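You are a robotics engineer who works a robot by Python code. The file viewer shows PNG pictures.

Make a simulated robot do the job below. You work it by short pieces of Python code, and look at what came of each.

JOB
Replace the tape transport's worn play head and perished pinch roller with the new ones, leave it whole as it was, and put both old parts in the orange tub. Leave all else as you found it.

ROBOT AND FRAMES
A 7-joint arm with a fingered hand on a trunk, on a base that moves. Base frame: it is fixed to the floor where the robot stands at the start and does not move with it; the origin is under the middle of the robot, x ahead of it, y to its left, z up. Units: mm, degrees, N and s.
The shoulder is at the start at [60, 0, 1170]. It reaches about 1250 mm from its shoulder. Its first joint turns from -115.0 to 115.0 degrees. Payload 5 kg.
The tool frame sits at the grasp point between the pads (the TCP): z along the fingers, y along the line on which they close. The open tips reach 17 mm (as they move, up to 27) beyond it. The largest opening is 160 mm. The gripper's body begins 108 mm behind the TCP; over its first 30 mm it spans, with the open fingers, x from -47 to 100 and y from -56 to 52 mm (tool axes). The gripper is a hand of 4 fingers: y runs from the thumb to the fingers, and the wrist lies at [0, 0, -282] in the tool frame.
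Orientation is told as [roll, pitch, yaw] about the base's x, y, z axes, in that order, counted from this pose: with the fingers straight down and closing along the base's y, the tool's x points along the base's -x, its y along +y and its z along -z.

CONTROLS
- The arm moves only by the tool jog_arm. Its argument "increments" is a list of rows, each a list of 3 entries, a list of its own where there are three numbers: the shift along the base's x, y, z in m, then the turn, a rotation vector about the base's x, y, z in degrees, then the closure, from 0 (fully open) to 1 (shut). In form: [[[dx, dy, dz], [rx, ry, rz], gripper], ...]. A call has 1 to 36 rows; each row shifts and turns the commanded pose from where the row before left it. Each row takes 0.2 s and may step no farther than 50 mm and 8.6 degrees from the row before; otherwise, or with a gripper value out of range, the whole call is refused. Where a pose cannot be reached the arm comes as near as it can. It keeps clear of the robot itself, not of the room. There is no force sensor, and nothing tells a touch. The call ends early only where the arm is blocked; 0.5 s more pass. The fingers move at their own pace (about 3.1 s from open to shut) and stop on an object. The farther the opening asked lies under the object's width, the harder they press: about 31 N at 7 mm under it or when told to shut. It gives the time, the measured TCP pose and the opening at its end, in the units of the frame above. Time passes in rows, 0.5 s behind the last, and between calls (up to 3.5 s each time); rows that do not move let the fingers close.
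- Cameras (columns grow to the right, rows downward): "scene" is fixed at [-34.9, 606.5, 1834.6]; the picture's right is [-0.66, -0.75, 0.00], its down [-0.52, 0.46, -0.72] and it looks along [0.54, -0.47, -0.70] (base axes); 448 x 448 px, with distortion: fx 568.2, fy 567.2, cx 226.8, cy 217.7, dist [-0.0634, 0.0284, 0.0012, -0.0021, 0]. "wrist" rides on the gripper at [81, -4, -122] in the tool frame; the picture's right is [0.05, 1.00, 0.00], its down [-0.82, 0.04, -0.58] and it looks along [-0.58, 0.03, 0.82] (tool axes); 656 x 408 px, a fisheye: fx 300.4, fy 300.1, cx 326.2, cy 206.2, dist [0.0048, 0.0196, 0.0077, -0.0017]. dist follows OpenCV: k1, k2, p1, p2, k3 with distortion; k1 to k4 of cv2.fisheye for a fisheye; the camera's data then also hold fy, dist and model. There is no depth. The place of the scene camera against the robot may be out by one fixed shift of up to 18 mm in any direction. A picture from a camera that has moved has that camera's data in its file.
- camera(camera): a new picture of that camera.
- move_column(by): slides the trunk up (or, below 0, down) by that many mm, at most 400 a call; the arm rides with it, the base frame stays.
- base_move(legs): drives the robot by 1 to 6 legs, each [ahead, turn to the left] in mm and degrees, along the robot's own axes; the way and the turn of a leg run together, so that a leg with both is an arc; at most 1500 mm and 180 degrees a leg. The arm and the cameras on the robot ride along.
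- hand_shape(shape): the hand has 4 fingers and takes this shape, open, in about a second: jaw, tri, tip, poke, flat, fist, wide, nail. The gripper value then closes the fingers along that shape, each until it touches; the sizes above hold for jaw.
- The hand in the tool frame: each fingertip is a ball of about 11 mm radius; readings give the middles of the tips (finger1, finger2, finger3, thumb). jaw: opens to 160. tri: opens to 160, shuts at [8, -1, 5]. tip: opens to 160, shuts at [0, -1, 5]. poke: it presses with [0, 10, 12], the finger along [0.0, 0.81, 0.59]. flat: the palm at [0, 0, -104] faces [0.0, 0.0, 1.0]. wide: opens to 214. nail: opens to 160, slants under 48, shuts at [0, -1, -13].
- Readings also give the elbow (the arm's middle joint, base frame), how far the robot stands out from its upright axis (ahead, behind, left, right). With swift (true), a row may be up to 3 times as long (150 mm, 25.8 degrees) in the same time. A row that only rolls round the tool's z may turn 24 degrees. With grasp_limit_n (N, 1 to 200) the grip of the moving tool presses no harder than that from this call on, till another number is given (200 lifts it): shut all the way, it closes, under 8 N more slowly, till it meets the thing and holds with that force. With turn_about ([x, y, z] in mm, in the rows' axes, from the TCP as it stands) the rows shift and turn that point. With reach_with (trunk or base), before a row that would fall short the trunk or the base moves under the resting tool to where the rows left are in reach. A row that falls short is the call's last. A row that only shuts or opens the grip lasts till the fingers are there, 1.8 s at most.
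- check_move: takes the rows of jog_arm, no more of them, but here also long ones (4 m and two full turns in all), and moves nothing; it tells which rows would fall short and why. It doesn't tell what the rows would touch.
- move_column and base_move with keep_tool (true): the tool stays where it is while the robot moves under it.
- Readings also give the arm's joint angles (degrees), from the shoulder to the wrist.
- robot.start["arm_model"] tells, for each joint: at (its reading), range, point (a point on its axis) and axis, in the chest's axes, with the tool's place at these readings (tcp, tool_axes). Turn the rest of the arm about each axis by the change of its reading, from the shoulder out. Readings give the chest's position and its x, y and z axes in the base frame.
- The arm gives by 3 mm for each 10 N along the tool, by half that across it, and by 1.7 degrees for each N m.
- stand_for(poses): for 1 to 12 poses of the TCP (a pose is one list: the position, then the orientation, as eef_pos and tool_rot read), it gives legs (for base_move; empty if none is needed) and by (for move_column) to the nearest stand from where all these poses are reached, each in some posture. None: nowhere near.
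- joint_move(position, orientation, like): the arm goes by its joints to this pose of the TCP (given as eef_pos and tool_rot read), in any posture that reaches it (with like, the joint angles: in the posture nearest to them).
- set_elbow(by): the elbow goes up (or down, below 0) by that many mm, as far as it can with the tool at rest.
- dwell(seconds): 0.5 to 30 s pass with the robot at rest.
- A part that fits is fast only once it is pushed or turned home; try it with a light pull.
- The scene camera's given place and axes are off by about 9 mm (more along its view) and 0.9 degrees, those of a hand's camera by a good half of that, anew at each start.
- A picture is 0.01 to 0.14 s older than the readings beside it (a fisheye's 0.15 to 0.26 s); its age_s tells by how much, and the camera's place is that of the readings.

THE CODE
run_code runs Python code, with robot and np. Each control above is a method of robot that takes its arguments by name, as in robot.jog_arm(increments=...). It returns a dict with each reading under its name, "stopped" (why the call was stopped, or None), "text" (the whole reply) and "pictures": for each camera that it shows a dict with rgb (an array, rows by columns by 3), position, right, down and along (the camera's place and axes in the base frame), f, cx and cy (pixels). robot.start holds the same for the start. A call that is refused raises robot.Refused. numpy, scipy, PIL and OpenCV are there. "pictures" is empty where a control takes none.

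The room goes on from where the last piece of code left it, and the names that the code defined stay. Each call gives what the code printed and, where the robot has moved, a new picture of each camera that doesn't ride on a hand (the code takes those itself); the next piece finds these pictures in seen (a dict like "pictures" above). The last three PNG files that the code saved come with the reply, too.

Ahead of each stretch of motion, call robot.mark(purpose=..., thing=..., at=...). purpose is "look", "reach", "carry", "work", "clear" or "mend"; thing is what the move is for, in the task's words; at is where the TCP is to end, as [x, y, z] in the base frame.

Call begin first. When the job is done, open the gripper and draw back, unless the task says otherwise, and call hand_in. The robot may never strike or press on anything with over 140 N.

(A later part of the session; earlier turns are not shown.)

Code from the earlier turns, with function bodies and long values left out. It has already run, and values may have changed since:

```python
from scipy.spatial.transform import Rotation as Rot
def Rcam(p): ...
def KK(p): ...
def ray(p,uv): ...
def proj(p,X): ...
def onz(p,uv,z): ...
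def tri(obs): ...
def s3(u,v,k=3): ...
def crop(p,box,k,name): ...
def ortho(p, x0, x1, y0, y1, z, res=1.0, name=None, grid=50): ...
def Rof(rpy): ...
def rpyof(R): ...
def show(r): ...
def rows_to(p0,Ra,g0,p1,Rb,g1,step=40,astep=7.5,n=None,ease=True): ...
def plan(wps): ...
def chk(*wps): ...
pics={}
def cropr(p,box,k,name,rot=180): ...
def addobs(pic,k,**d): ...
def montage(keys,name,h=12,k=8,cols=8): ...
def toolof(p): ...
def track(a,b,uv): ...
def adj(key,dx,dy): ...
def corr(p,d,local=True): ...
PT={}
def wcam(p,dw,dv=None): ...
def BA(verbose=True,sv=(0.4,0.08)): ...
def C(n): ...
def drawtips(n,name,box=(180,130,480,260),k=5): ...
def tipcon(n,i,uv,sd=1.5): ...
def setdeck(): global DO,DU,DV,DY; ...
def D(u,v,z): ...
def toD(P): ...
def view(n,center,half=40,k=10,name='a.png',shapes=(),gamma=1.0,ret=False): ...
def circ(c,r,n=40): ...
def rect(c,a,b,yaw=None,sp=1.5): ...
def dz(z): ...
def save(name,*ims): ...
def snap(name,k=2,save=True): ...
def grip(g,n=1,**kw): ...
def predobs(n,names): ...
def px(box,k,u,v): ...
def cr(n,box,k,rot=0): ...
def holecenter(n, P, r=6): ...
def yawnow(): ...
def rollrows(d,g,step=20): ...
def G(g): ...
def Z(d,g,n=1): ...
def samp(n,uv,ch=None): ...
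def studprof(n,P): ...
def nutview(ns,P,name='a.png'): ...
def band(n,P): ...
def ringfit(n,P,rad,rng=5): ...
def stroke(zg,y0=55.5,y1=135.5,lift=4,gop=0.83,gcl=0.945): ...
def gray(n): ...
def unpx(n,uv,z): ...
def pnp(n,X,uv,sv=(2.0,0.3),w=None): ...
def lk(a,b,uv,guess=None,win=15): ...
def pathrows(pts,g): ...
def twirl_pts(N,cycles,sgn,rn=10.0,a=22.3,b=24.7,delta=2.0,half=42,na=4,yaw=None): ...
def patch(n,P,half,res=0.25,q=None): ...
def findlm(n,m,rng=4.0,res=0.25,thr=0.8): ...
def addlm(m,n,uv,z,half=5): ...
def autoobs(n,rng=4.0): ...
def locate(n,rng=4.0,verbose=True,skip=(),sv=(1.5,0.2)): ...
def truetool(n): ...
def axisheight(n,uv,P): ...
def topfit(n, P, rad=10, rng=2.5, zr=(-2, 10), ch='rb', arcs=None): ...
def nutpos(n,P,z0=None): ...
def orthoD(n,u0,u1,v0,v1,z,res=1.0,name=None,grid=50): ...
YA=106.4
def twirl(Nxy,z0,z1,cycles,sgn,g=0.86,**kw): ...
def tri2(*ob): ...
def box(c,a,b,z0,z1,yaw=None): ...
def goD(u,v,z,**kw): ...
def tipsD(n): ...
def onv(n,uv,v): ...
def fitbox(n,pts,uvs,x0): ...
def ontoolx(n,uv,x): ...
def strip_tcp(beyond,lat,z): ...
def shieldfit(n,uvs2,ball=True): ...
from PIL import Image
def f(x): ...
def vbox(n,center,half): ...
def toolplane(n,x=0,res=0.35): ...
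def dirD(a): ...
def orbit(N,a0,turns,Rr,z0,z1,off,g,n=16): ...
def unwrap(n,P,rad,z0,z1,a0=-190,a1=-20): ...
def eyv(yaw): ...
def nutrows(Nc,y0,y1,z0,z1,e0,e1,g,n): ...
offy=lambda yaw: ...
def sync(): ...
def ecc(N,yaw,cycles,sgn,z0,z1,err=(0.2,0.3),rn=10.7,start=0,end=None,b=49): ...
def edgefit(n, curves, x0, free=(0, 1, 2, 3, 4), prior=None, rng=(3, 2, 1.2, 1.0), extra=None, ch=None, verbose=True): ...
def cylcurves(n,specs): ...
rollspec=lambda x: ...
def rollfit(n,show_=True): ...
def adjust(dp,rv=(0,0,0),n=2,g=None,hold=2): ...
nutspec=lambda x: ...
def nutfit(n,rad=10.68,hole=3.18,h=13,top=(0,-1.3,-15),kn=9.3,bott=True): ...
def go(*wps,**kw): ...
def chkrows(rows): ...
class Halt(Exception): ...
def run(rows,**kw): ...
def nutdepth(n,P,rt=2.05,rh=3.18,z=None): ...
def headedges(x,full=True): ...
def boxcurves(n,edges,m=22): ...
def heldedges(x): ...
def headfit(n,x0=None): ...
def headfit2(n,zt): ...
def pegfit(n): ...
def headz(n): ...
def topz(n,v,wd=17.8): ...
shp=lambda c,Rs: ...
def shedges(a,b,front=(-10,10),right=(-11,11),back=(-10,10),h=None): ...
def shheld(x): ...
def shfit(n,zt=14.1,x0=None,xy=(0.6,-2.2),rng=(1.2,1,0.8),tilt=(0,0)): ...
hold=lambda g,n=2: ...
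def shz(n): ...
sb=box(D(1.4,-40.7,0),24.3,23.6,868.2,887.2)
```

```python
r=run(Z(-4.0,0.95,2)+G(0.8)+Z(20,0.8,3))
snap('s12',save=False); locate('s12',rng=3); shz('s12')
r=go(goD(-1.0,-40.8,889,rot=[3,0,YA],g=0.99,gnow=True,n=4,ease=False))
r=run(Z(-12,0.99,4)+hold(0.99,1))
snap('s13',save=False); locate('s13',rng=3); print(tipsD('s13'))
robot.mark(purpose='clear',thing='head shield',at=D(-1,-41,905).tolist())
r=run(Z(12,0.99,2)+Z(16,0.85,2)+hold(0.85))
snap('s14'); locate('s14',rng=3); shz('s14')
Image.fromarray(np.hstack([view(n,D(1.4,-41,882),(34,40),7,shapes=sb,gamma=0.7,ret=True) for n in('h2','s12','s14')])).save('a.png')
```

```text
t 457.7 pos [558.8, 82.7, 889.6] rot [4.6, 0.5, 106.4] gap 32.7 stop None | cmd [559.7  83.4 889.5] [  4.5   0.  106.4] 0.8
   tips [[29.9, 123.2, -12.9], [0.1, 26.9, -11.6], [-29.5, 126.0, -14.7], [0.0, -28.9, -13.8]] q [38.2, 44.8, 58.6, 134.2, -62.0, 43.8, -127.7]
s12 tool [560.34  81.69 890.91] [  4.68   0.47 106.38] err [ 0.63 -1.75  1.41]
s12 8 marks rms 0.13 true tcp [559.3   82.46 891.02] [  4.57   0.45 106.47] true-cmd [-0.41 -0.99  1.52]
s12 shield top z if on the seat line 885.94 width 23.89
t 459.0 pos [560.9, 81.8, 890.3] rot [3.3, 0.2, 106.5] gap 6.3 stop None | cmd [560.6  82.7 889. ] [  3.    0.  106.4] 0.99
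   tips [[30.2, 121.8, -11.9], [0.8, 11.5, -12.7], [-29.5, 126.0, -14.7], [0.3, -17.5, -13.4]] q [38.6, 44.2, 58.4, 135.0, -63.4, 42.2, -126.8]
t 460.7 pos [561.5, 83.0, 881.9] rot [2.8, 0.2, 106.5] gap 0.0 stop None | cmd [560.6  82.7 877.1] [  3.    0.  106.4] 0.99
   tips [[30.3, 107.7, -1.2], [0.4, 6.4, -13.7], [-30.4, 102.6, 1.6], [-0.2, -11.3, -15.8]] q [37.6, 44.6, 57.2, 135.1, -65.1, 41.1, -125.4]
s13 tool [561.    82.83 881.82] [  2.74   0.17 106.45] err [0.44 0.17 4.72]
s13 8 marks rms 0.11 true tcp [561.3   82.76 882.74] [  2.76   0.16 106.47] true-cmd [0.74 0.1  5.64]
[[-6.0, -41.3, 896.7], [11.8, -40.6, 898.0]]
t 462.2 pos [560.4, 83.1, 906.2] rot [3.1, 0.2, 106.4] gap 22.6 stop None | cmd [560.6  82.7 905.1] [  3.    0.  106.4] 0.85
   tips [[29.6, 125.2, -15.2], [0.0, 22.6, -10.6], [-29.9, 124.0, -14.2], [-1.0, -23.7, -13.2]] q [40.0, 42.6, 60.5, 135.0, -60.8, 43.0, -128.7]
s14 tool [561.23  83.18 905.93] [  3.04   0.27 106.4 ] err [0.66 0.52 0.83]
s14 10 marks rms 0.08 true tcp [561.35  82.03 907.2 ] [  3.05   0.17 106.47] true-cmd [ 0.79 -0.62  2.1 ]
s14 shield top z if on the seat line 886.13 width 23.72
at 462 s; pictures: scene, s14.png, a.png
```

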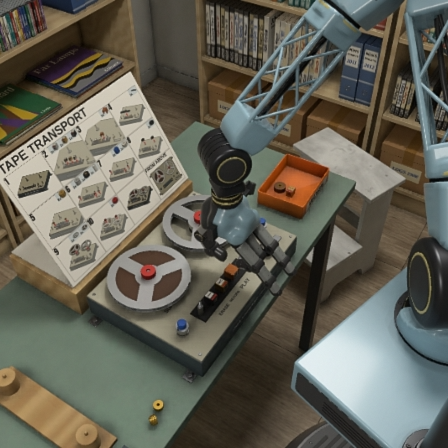

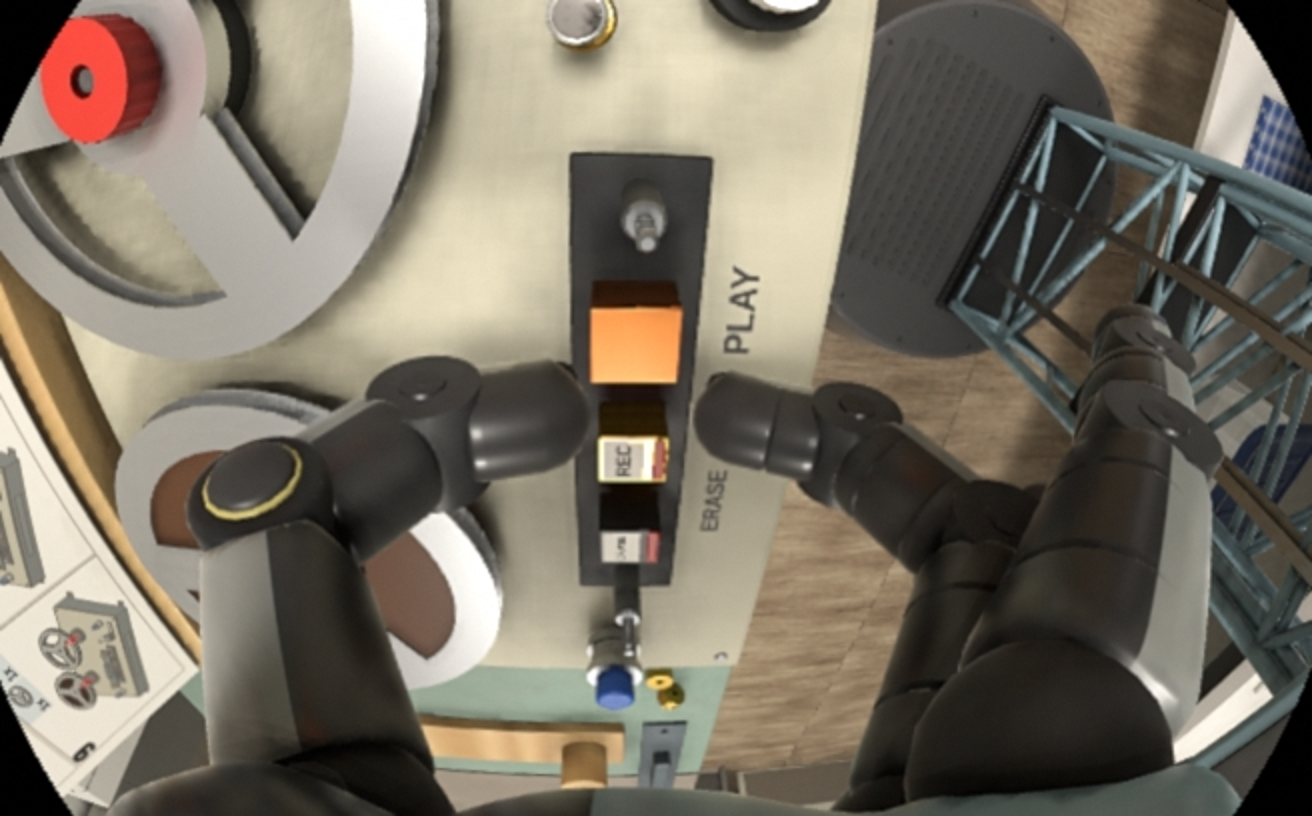

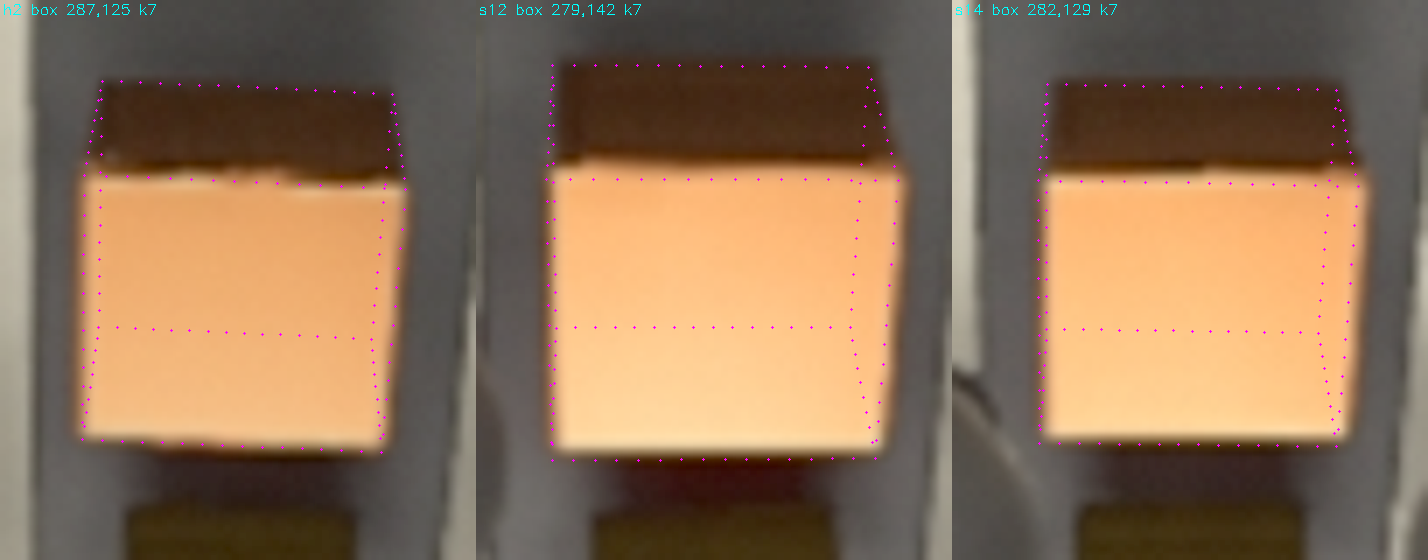

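```python
robot.mark(purpose='reach',thing='head cover',at=D(-43,452.5,799).tolist())
w=[goD(-10,20,930,rot=[2,0,YA],n=3,ease=False),goD(-43,380,915,rot=[0,0,YA],g=0.83,n=10,ease=False),goD(-43,452.5,870,n=3,ease=False),goD(-43,452.5,822,n=4)]
chk(*w,goD(-43,452.5,798))
r=go(*w); run(G(0.83)*2)
snap('v1')
orthoD('v1',-80,0,345,560,804,0.25,'a.png',grid=20)
print([ (n,pics[n]['cmd'],pics[n]['tcp']) for n in('c3','c4','c5','c6','c7','c8')])
```

```text
22 every row is in reach
fingertips at the last pose, as now bent (base frame): [[269.0, 480.0, 814.0], [359.0, 538.0, 810.0], [254.0, 538.0, 813.0], [404.0, 551.0, 813.0]]
t 466.8 pos [379.5, 543.6, 822.4] rot [0.0, 0.2, 106.5] gap 25.6 stop None | cmd [381.7 544.3 822. ] [  0.    0.  106.4] 0.83
   tips [[29.6, 125.2, -15.2], [0.2, 24.4, -11.3], [-29.5, 124.5, -15.3], [0.8, -25.2, -14.0]] q [-27.0, 56.8, 50.0, 113.4, -65.6, 44.8, -78.4]
t 467.3 pos [379.7, 543.7, 822.5] rot [0.0, 0.2, 106.5] gap 25.6 stop None | cmd [381.7 544.3 822. ] [  0.    0.  106.4] 0.83
   tips [[29.6, 125.2, -15.2], [0.2, 24.4, -11.3], [-29.5, 124.5, -15.3], [0.8, -25.2, -14.0]] q [-27.0, 56.8, 50.0, 113.4, -65.6, 44.8, -78.3]
v1 tool [380.29 543.72 823.73] [  0.06   0.2  106.37] err [-1.43 -0.59  1.73]
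[('c3', array([550.0673703 , 122.09456622, 918.        ]), array([550.08058705, 122.82904945, 916.08572946])), ('c4', array([550.4673703 , 121.59456622, 895.6       ]), array([549.51772234, 121.08748098, 893.98127767])), ('c5', array([549.60359043, 121.34181268, 919.6       ]), array([548.78344104, 121.10007274, 918.57440856])), ('c6', array([379.49550449, 548.3459458 , 824.        ]), array([377.98061346, 548.47008181, 822.23855177])), ('c7', array([380.89969079, 543.54716878, 801.5       ]), array([380.34749207, 544.28950306, 801.17584889])), ('c8', array([380.89969079, 543.54716878, 801.5       ]), array([380.06653675, 545.1031066 , 802.11307726]))]
at 467 s; pictures: scene, v1.png, a.png
```

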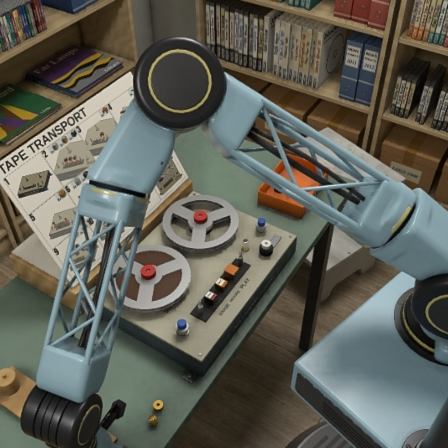

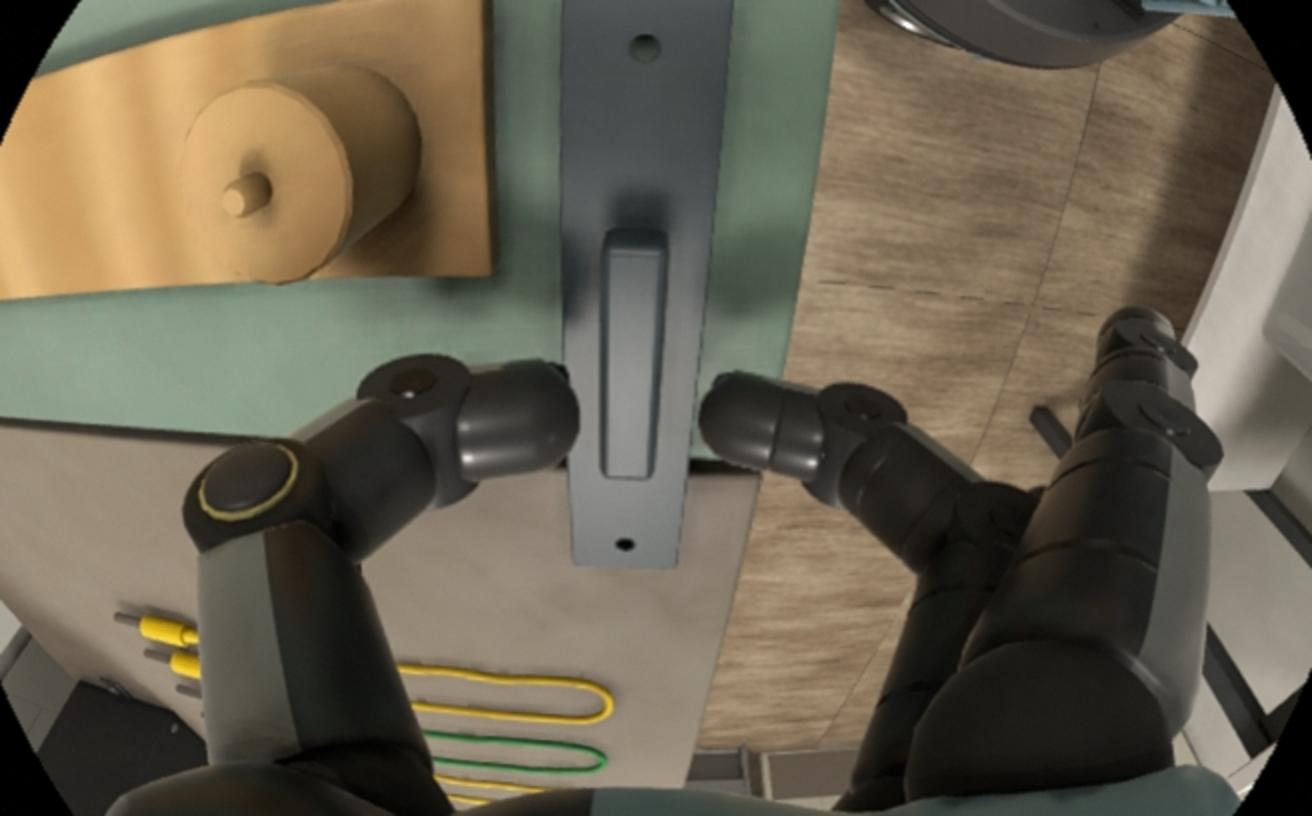

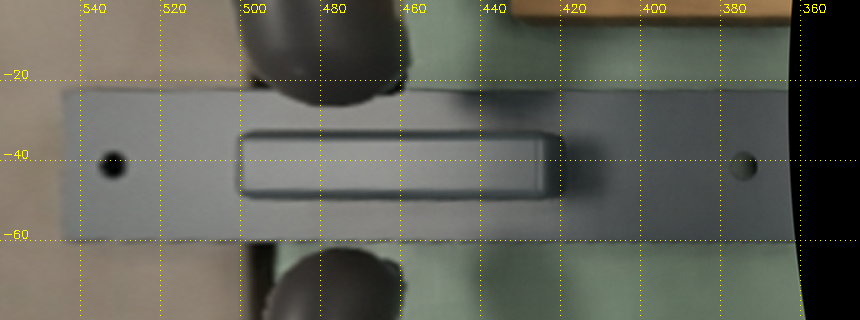

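```python
r=go(goD(-41.4,452.9,801.2,n=5,g=0.86))
r=run(G(1.0),grasp_limit_n=20)
snap('v2',save=False)
robot.mark(purpose='carry',thing='head cover',at=D(-1,0,893.5).tolist())
r=run(Z(24,1.0,4)+hold(1.0))
snap('v3')
def coverfit(n,x0=None,zt=-2.0,verbose=True):
    t,R=truetool(n)
    def cv(x):
        Rm=Rot.from_rotvec([x[3],x[4],0],degrees=True)*Rot.from_euler('z',x[5],degrees=True); out=[]
        A=np.radians(np.arange(0,360,15))
        for v in(-78.4,78.4):
            mk=lambda A:Rm.apply(np.c_[x[6]*np.cos(A),v+x[6]*np.sin(A),0*A])+x[:3]; out.append((mk(A),mk(A+.01),0))
        for p0,p1 in [((s*x[7]/2,a,0),(s*x[7]/2,b,0)) for s in(-1,1) for a,b in((-84,-22),(45,88))]+[((-16,92,0),(16,92,0))]:
            P=np.linspace(p0,p1,20); Q=P+(np.array(p1)-p0)*0.01; out.append((Rm.apply(P)+x[:3],Rm.apply(Q)+x[:3],0))
        return out
    x=edgefit(n,cv,[*(t+R@np.array([0,-1.5,zt])),0,0,rpyof(R)[2]-90,3.4,37.3] if x0 is None else x0,free=(0,1,2,3,4,5,6,7),rng=(4,3,2,1.2,1),verbose=verbose,prior=lambda x:[(x[7]-37.3)*3])
    Rm=Rot.from_rotvec([x[3],x[4],0],degrees=True)*Rot.from_euler('z',x[5],degrees=True); tl=np.array([x[3],x[4],0])
    H=[x[:3]+Rm.apply([0,v,-1.5]) for v in(-78.4,78.4)]
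    print(n,'centre',np.round(toD(x[:3]),2),'tilt(u,v)',np.round([tl@DU,tl@DV],2),'yaw-DY %.2f'%(x[5]-DY),np.round(x[6:],2),'holes',np.round(toD(H[0]),2),np.round(toD(H[1]),2),'in tool',np.round(R.T@(x[:3]-t),2))
    return x,H,cv
for n in('v2','v3'): x,H,cv=coverfit(n)
```

```text
t 469.0 pos [381.7, 544.9, 803.1] rot [0.0, 0.2, 106.5] gap 22.7 stop None | cmd [383.1 545.1 801.2] [  0.    0.  106.4] 0.86
   tips [[29.6, 125.2, -15.2], [0.6, 21.0, -12.4], [-29.9, 125.3, -14.6], [0.1, -23.6, -14.5]] q [-27.7, 58.7, 48.7, 112.7, -67.7, 44.0, -77.3]
t 470.4 pos [381.8, 544.9, 802.6] rot [0.0, 0.2, 106.5] gap 11.3 stop None | cmd [383.1 545.1 801.2] [  0.    0.  106.4] 1.0
   tips [[29.9, 113.5, -5.6], [-0.2, 14.7, -13.0], [-29.4, 109.5, -2.3], [-0.2, -17.8, -15.6]] q [-27.8, 58.7, 48.7, 112.8, -67.8, 44.0, -77.2]
v2 tool [381.28 543.8  802.78] [ -0.04   0.16 106.51] err [-1.86 -1.35  1.58]
t 471.7 pos [383.4, 545.4, 824.5] rot [0.0, 0.2, 106.5] gap 11.3 stop None | cmd [383.1 545.1 825.2] [  0.    0.  106.4] 1.0
   tips [[30.1, 94.1, 4.3], [-0.2, 14.7, -13.0], [-29.5, 108.2, -1.0], [-0.2, -17.8, -15.6]] q [-26.6, 56.9, 50.4, 113.1, -65.5, 45.3, -78.8]
v3 tool [383.12 544.12 825.3 ] [ -0.01   0.14 106.49] err [-0.02 -1.03  0.1 ]
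v2 n 143 rms 0.35 sd [0.04 0.05 0.26 0.21 0.47 0.03 0.04 0.11]
v2 centre [-42.23 452.04 807.32] tilt(u,v) [-1.02  0.11] yaw-DY 0.21 [ 3.33 37.42] holes [-41.94 373.62 807.22] [-42.53 530.4  804.42] in tool [ 0.11 -1.34 -4.55]
v3 n 131 rms 0.51 sd [0.05 0.08 0.38 0.29 0.65 0.03 0.07 0.17]
v3 centre [-40.62 452.03 826.92] tilt(u,v) [ 0.52 -1.16] yaw-DY 0.01 [ 3.3  38.63] holes [-40.57 373.64 824.7 ] [-40.61 530.44 826.14] in tool [-0.1  -1.09 -1.62]
at 472 s; pictures: scene, v3.png
```

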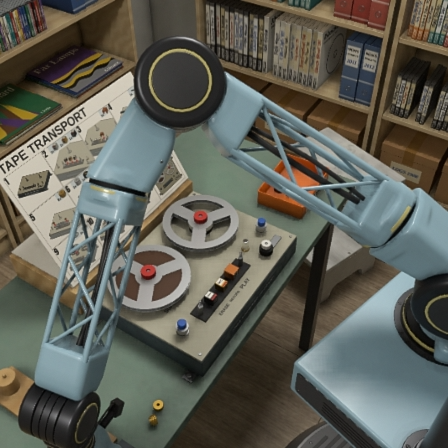

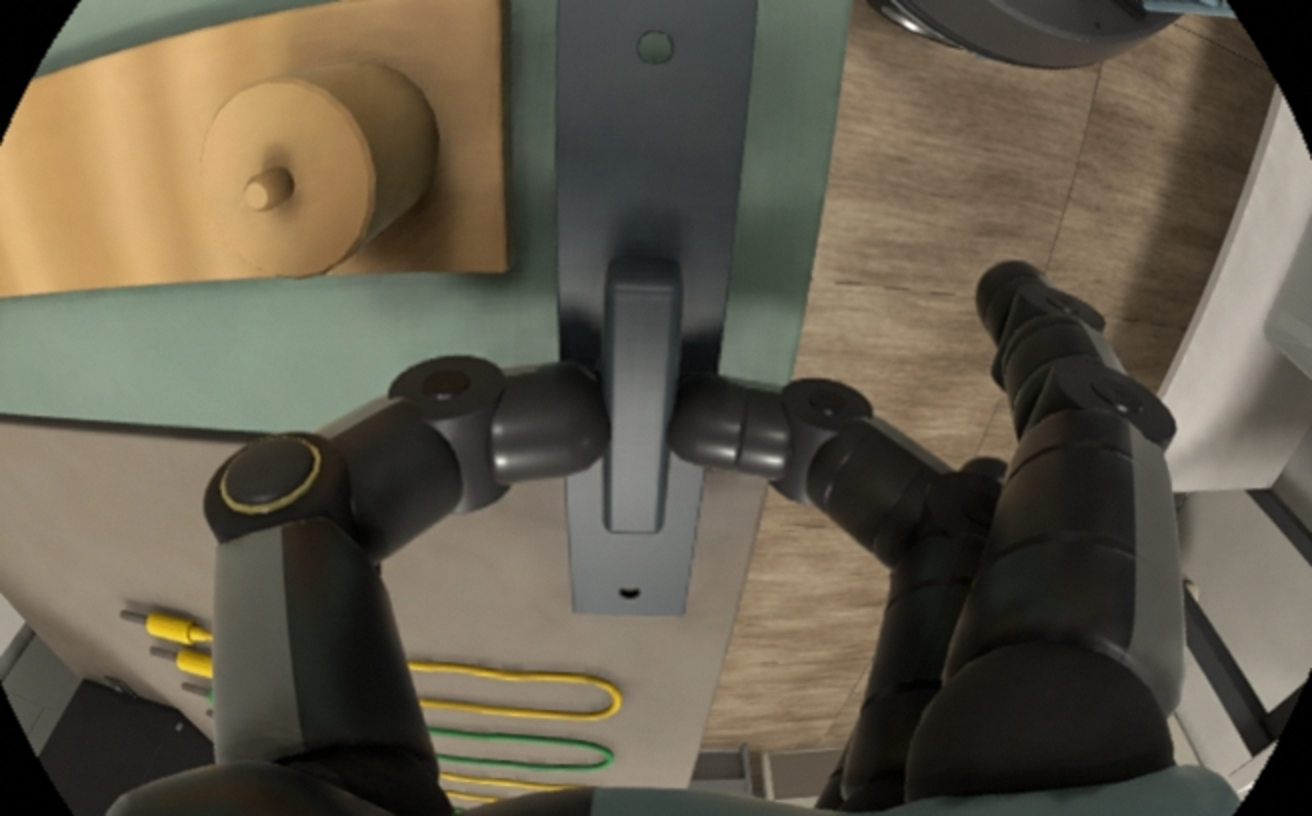

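```python
w=[goD(-41,430,900,n=3,ease=False),goD(-30,330,932,n=3,ease=False),goD(-1,0,930,n=11),goD(-1,0,913.5,n=3)]
chk(*w,goD(-1,0,892))
r=go(*w); run(hold(1.0,3))
snap('v4'); locate('v4',rng=4)
x,H,cv=coverfit('v4')
SR=PT['nutR']*[1,1,0]+dz(907.5); SL=PT['nutL']*[1,1,0]+dz(907.5)
print(toD(SR),toD(SL))
a=view('v4',SR,22,16,shapes=[circ(SR,2.05)]+[c[0] for c in cv(x)],gamma=0.7,ret=True); b=view('v4',SL,22,16,shapes=[circ(SL,2.05),circ(SL-dz(15),5)]+[c[0] for c in cv(x)],gamma=0.7,ret=True)
Image.fromarray(np.hstack([a,b])).save('a.png')
```

```text
23 every row is in reach
fingertips at the last pose, as now bent (base frame): [[467.0, 66.0, 888.0], [535.0, 117.0, 905.0], [437.0, 120.0, 893.0], [566.0, 126.0, 907.0]]
t 476.4 pos [550.1, 121.3, 912.5] rot [0.0, 0.1, 106.5] gap 11.2 stop None | cmd [549.1 121.8 913.5] [  0.    0.  106.4] 1.0
   tips [[30.1, 94.1, 4.3], [-0.2, 14.7, -13.0], [-29.5, 108.2, -1.0], [-0.2, -17.8, -15.6]] q [36.1, 40.1, 61.1, 137.3, -62.7, 39.5, -121.7]
t 477.1 pos [550.1, 121.3, 912.3] rot [0.0, 0.2, 106.5] gap 11.2 stop None | cmd [549.1 121.8 913.6] [  0.    0.  106.4] 1.0
   tips [[30.1, 94.1, 4.3], [-0.2, 14.7, -13.0], [-29.5, 108.2, -1.0], [-0.2, -17.8, -15.6]] q [36.0, 40.1, 61.1, 137.2, -62.8, 39.5, -121.6]
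v4 tool [549.14 120.67 914.19] [ -0.01   0.15 106.56] err [ 0.03 -1.14  0.59]
v4 8 marks rms 0.08 true tcp [549.6  120.84 914.14] [  0.02   0.1  106.56] true-cmd [ 0.5  -0.97  0.54]
v4 n 146 rms 0.42 sd [0.05 0.11 0.31 0.28 0.75 0.03 0.08 0.13]
v4 centre [  0.44  -1.49 916.78] tilt(u,v) [ 0.33 -0.04] yaw-DY 0.08 [ 3.26 38.17] holes [  0.55 -79.88 914.84] [  0.34  76.92 915.73] in tool [ 0.43 -1.24 -2.64]
[  0.         -78.24109761 907.5       ] [  0.          78.24109761 907.5       ]
at 477 s; pictures: scene, v4.png, a.png
```

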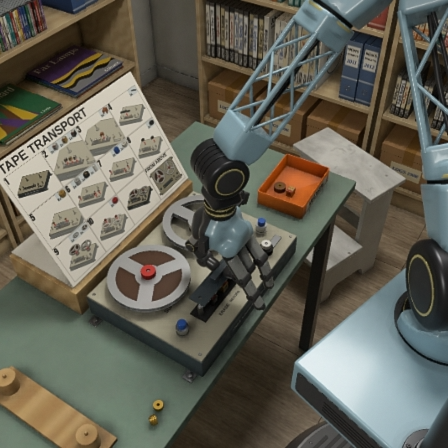

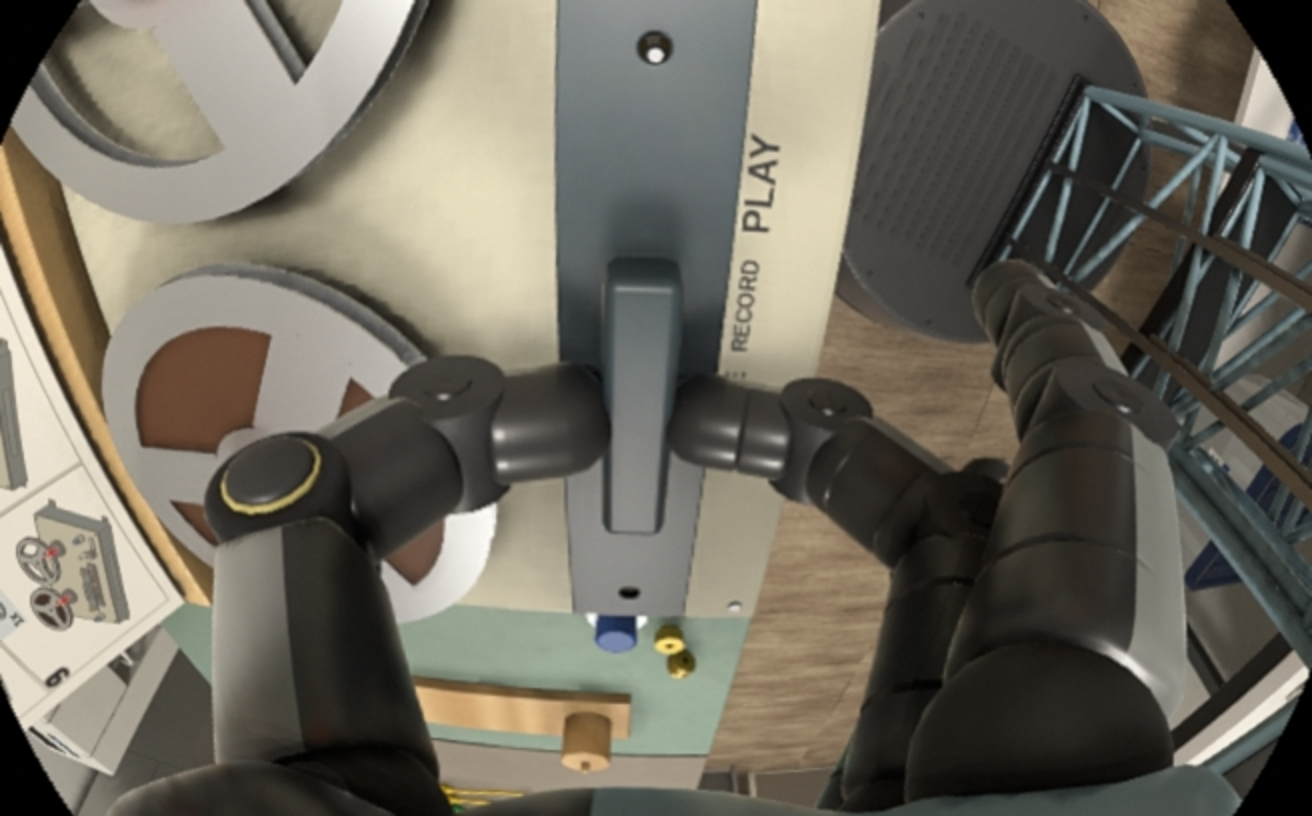

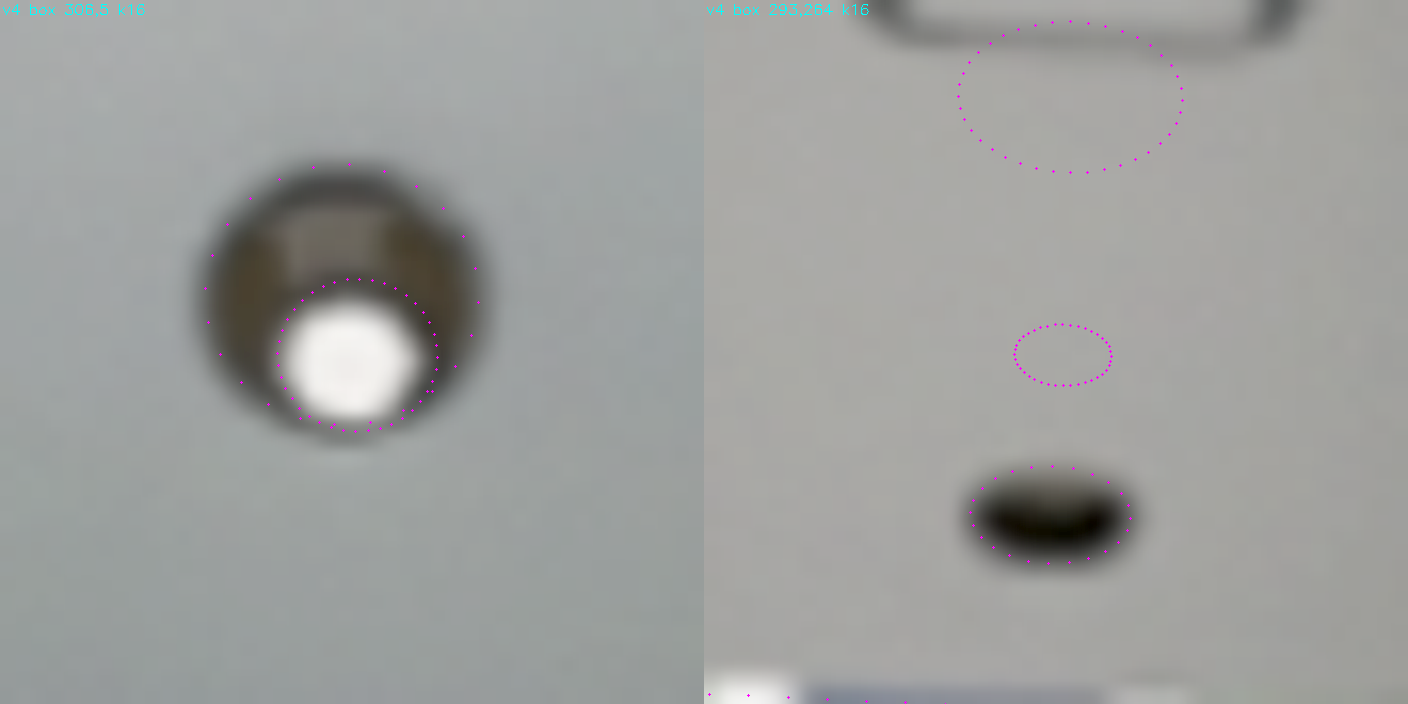

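```python
d=-0.3*DU+1.55*DV+dz(-2)
r=run([[list(d/1000),[0,0,-0.05],1.0]]+Z(-1.5,1.0,1)+hold(1.0))
snap('v5',save=False); locate('v5',rng=3); x,H,cv=coverfit('v5',verbose=False)
a=view('v5',SR,22,16,shapes=[circ(SR,2.05)],gamma=0.7,ret=True); b=view('v5',SL,22,16,shapes=[circ(SL,2.05)],gamma=0.7,ret=True)
Image.fromarray(np.hstack([a,b])).save('a.png')
```

```text
t 478.0 pos [548.2, 121.7, 909.7] rot [0.0, 0.2, 106.5] gap 11.2 stop None | cmd [548.4 123.2 910.1] [  0.    0.  106.3] 1.0
   tips [[30.1, 94.1, 4.3], [-0.2, 14.7, -13.0], [-29.5, 108.2, -1.0], [-0.2, -17.8, -15.6]] q [35.3, 40.3, 60.4, 137.3, -63.5, 39.1, -120.8]
v5 tool [547.17 121.38 910.78] [  0.09   0.16 106.54] err [-1.22 -1.83  0.68]
v5 8 marks rms 0.05 true tcp [548.82 121.92 910.  ] [  0.05   0.1  106.55] true-cmd [ 0.43 -1.29 -0.1 ]
v5 centre [  0.28  -0.93 913.18] tilt(u,v) [0.67 5.41] yaw-DY 0.08 [ 2.72 38.21] holes [  0.21 -79.31 910.76] [  0.08  77.48 912.61] in tool [ 1.13 -1.53 -3.17]
at 478 s; pictures: scene, a.png
```

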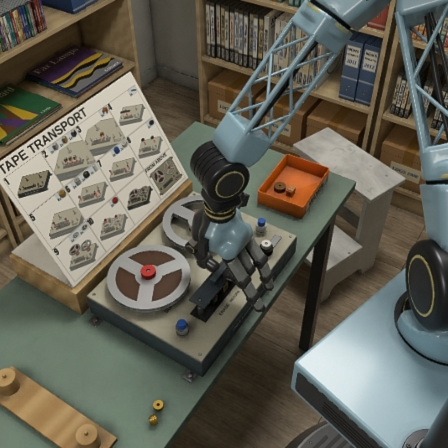

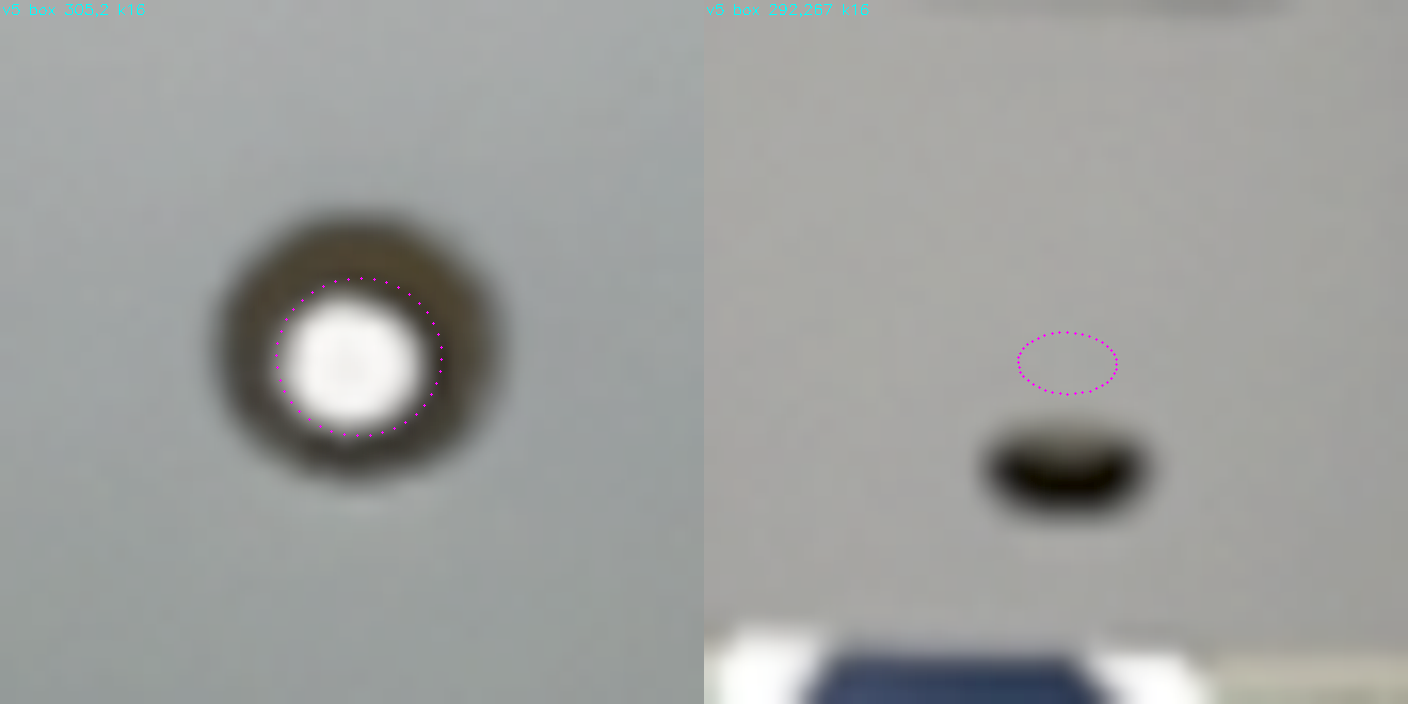

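```python
d=0.2*DU+0.5*DV+dz(-2)
r=run([[list(d/1000),[0,0,0],1.0]]+Z(-5,1.0,2)+hold(1.0))
snap('v6',save=False); locate('v6',rng=3)
a=view('v6',SR,22,16,shapes=[circ(SR,2.05)],gamma=0.7,ret=True); b=view('v6',SL,22,16,shapes=[circ(SL,2.05)],gamma=0.7,ret=True)
Image.fromarray(np.hstack([a,b])).save('a.png')
```

```text
t 479.1 pos [547.9, 122.5, 902.5] rot [0.0, 0.2, 106.5] gap 11.2 stop None | cmd [548.4 123.8 903.1] [  0.    0.  106.3] 1.0
   tips [[30.1, 94.1, 4.3], [-0.2, 14.7, -13.0], [-29.5, 108.2, -1.0], [-0.2, -17.8, -15.6]] q [34.3, 40.9, 59.2, 137.3, -64.7, 38.7, -119.8]
v6 tool [549.38 121.98 902.23] [  0.02   0.2  106.5 ] err [ 0.94 -1.78 -0.87]
v6 9 marks rms 0.10 true tcp [548.82 123.09 903.09] [  0.02   0.09 106.56] true-cmd [ 0.39 -0.67 -0.01]
at 479 s; pictures: scene, a.png
```

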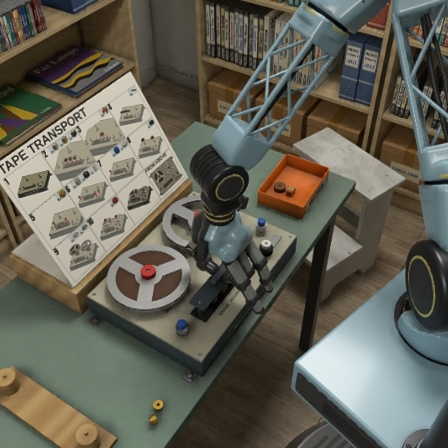

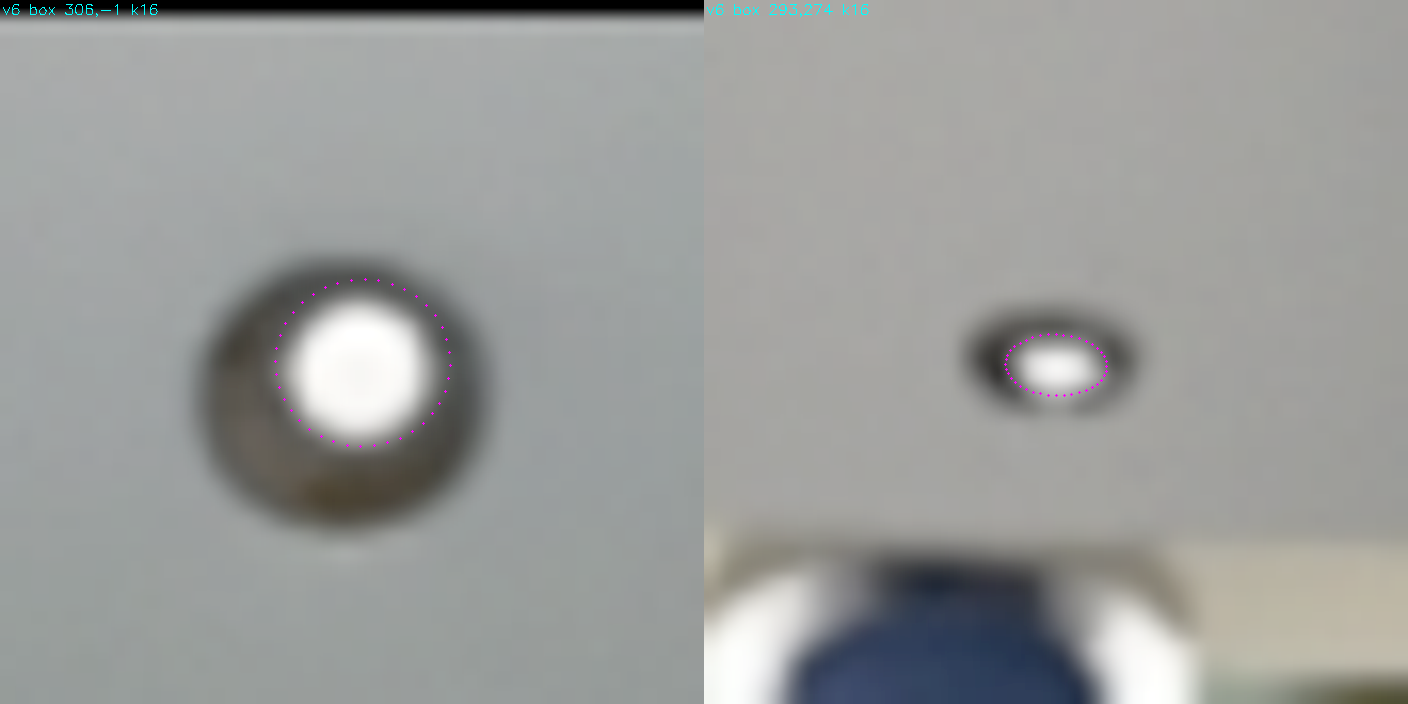

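```python
d=-0.3*DU-0.5*DV+dz(-3)
r=run([[list(d/1000),[0,0,0],1.0]]+Z(-8.6,1.0,3)+hold(1.0))
snap('v7',save=False); locate('v7',rng=3)
robot.mark(purpose='clear',thing='head cover',at=D(-1,0,918).tolist())
r=run([[[0,0,0.0012],[0,0,0],0.93]]+G(0.84)+Z(24,0.84,4)+hold(0.84))
snap('v8'); locate('v8',rng=3)
for n in('c3','v7','v8'):
    if n=='c3': locate(n,rng=3)
    x,H,cv=coverfit(n,x0=[*D(0,0,895.5),0,0,DY,3.3,37.5],verbose=False)
cb=[rect(D(0,0,895.5),37.6,184,sp=3)]
Image.fromarray(np.hstack([view(n,D(0,-20,895.5),(45,150),3,shapes=cb+[circ(SR,2),circ(SL,2)],gamma=0.7,ret=True) for n in('c3','v8')])).save('a.png')
```

```text
t 480.4 pos [549.0, 122.9, 890.6] rot [0.0, 0.2, 106.5] gap 10.9 stop None | cmd [548.3 123.2 891.5] [  0.    0.  106.3] 1.0
   tips [[30.1, 94.1, 4.3], [-0.2, 14.7, -13.0], [-29.5, 108.2, -1.0], [-0.2, -17.8, -15.6]] q [33.0, 41.7, 57.4, 137.4, -66.7, 37.8, -118.2]
v7 tool [547.9  123.   891.86] [  0.01   0.17 106.57] err [-0.39 -0.19  0.36]
v7 8 marks rms 0.11 true tcp [548.39 122.56 892.41] [  0.01   0.13 106.54] true-cmd [ 0.1  -0.63  0.91]
t 482.9 pos [548.2, 122.1, 917.2] rot [0.0, 0.2, 106.4] gap 26.3 stop None | cmd [548.3 123.2 916.7] [  0.    0.  106.3] 0.84
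   tips [[30.0, 124.1, -14.7], [0.0, 23.3, -12.1], [-29.9, 124.8, -15.6], [-0.1, -25.7, -13.7]] q [36.3, 39.8, 61.8, 137.3, -62.2, 39.9, -121.7]
v8 tool [548.74 122.46 916.99] [  0.06   0.16 106.46] err [ 0.45 -0.73  0.29]
v8 9 marks rms 0.07 true tcp [548.32 122.3  918.  ] [  0.06   0.11 106.48] true-cmd [ 0.03 -0.89  1.3 ]
c3 9 marks rms 0.08 true tcp [549.24 123.33 915.88] [ -0.07  -0.1  106.59] true-cmd [-0.83  1.24 -2.12]
c3 centre [ -0.39   0.37 893.13] tilt(u,v) [  0.75 -15.02] yaw-DY 0.08 [ 1.77 40.21] holes [  0.23 -78.01 890.7 ] [ -0.24  78.78 892.66] in tool [ 1.1  -0.02 22.75]
v7 centre [ -0.2   -0.56 894.78] tilt(u,v) [0.46 0.06] yaw-DY 0.08 [ 2.55 38.33] holes [ -0.09 -78.94 892.64] [ -0.32  77.85 893.91] in tool [ 1.49 -1.27 -2.36]
v8 centre [ -0.26   0.36 896.56] tilt(u,v) [-1.01 -0.42] yaw-DY 0.31 [ 1.61 37.44] holes [  0.16 -78.06 896.44] [ -0.66  78.72 893.68] in tool [ 0.3  -1.38 21.44]
at 483 s; pictures: scene, v8.png, a.png
```

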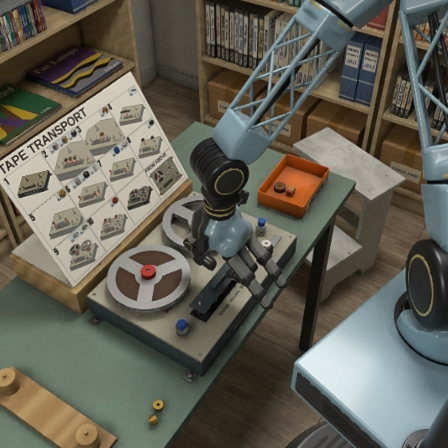

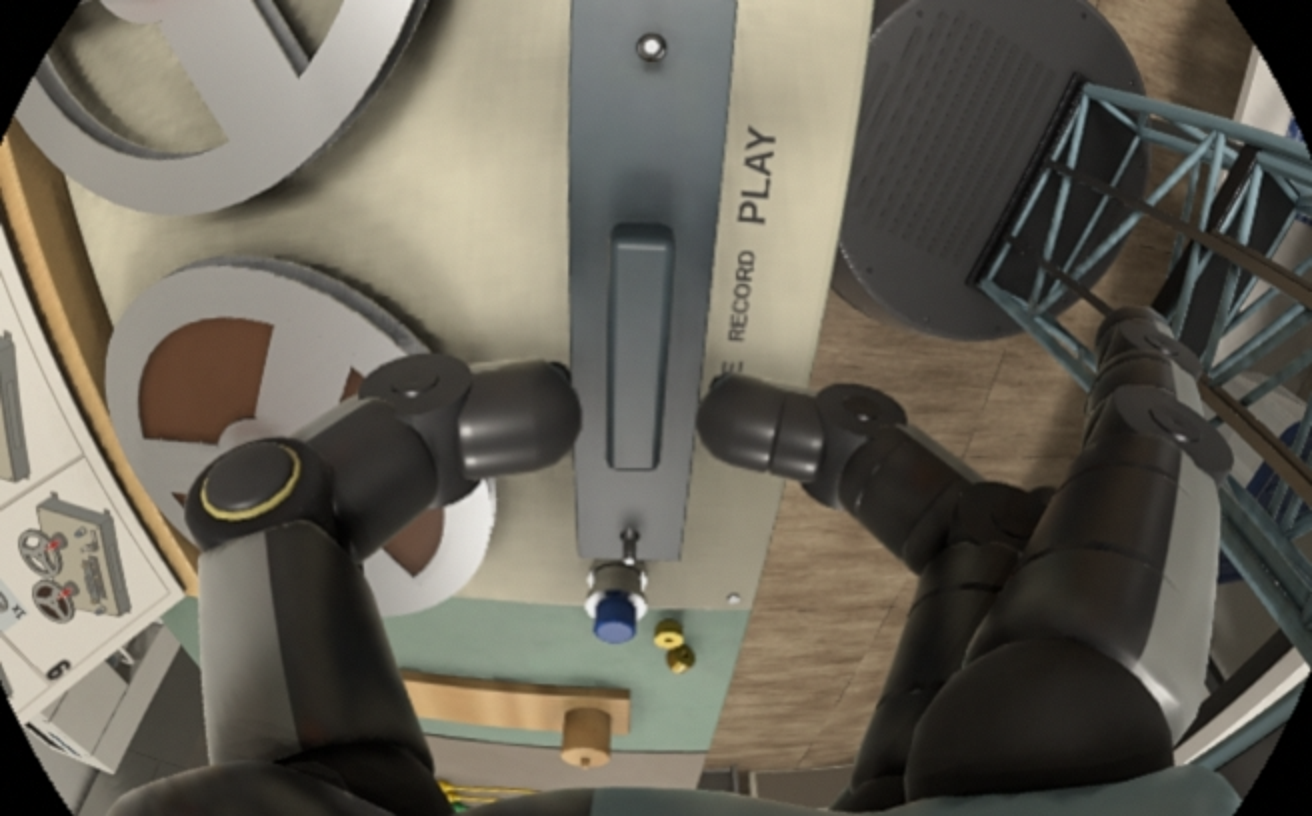

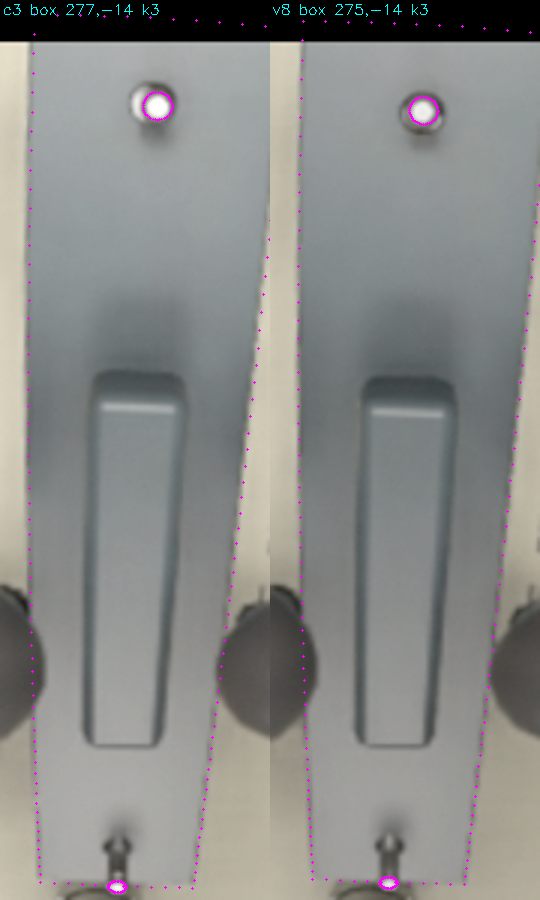

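```python
N1=D(-30.2,268.1,813.5)
robot.mark(purpose='reach',thing='brass cover nut',at=[N1[0],N1[1],799])
pc=np.r_[(N1+1.0*eyv(YA))[:2],0]
w=[goD(-25,215,922,rot=[1,0,YA],g=0.81,n=7,ease=False),dict(p=pc+dz(875),rot=[1.5,0,YA],n=3,ease=False),dict(p=pc+dz(826),n=4)]
chk(*w,dict(p=pc+dz(798)))
r=go(*w); run(hold(0.81,3))
snap('b1')
bspec=lambda x:[(x[5],0,[(-52,52),(130,230)]),(x[6],0,[(-180,176)])]
x=edgefit('b1',cylcurves('b1',bspec),[*N1,0,0,10,3.2],free=(0,1,5,6),rng=(4,3,2,1.2,1)); print(np.round(toD(x[:3]),2),np.round(x[5:],2))
t,R=truetool('b1'); print('nut in tool',R.T@(x[:3]-t))
view('b1',D(-35,283,810),55,8,'a.png',shapes=[c[0] for c in cylcurves('b1',bspec)(x)],gamma=0.7)
```

```text
16 every row is in reach
fingertips at the last pose, as now bent (base frame): [[335.0, 306.0, 817.0], [423.0, 363.0, 811.0], [317.0, 364.0, 817.0], [470.0, 377.0, 812.0]]
t 486.3 pos [444.2, 371.1, 826.2] rot [1.6, 0.3, 106.2] gap 28.8 stop None | cmd [444.8 370.6 826. ] [  1.5   0.  106.4] 0.81
   tips [[30.0, 124.1, -14.7], [0.2, 25.5, -12.9], [-29.9, 124.8, -15.6], [-0.3, -26.9, -13.8]] q [-7.1, 51.2, 49.9, 128.9, -71.3, 38.5, -84.3]
t 486.9 pos [444.0, 370.8, 826.6] rot [1.6, 0.3, 106.2] gap 28.8 stop None | cmd [444.8 370.6 826.1] [  1.5   0.  106.4] 0.81
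   tips [[30.0, 124.1, -14.7], [0.2, 25.5, -12.9], [-29.9, 124.8, -15.6], [-0.3, -26.9, -13.8]] q [-7.1, 51.2, 49.9, 128.9, -71.3, 38.5, -84.3]
b1 tool [445.87 371.12 826.7 ] [  1.51   0.25 106.2 ] err [1.04 0.47 0.6 ]
b1 n 143 rms 0.14 sd [0.01 0.01 0.01 0.01]
[-28.81 269.15 813.5 ] [9.89 2.54]
nut in tool [-0.94563509 -1.60422451 13.16137778]
at 487 s; pictures: scene, b1.png, a.png
```

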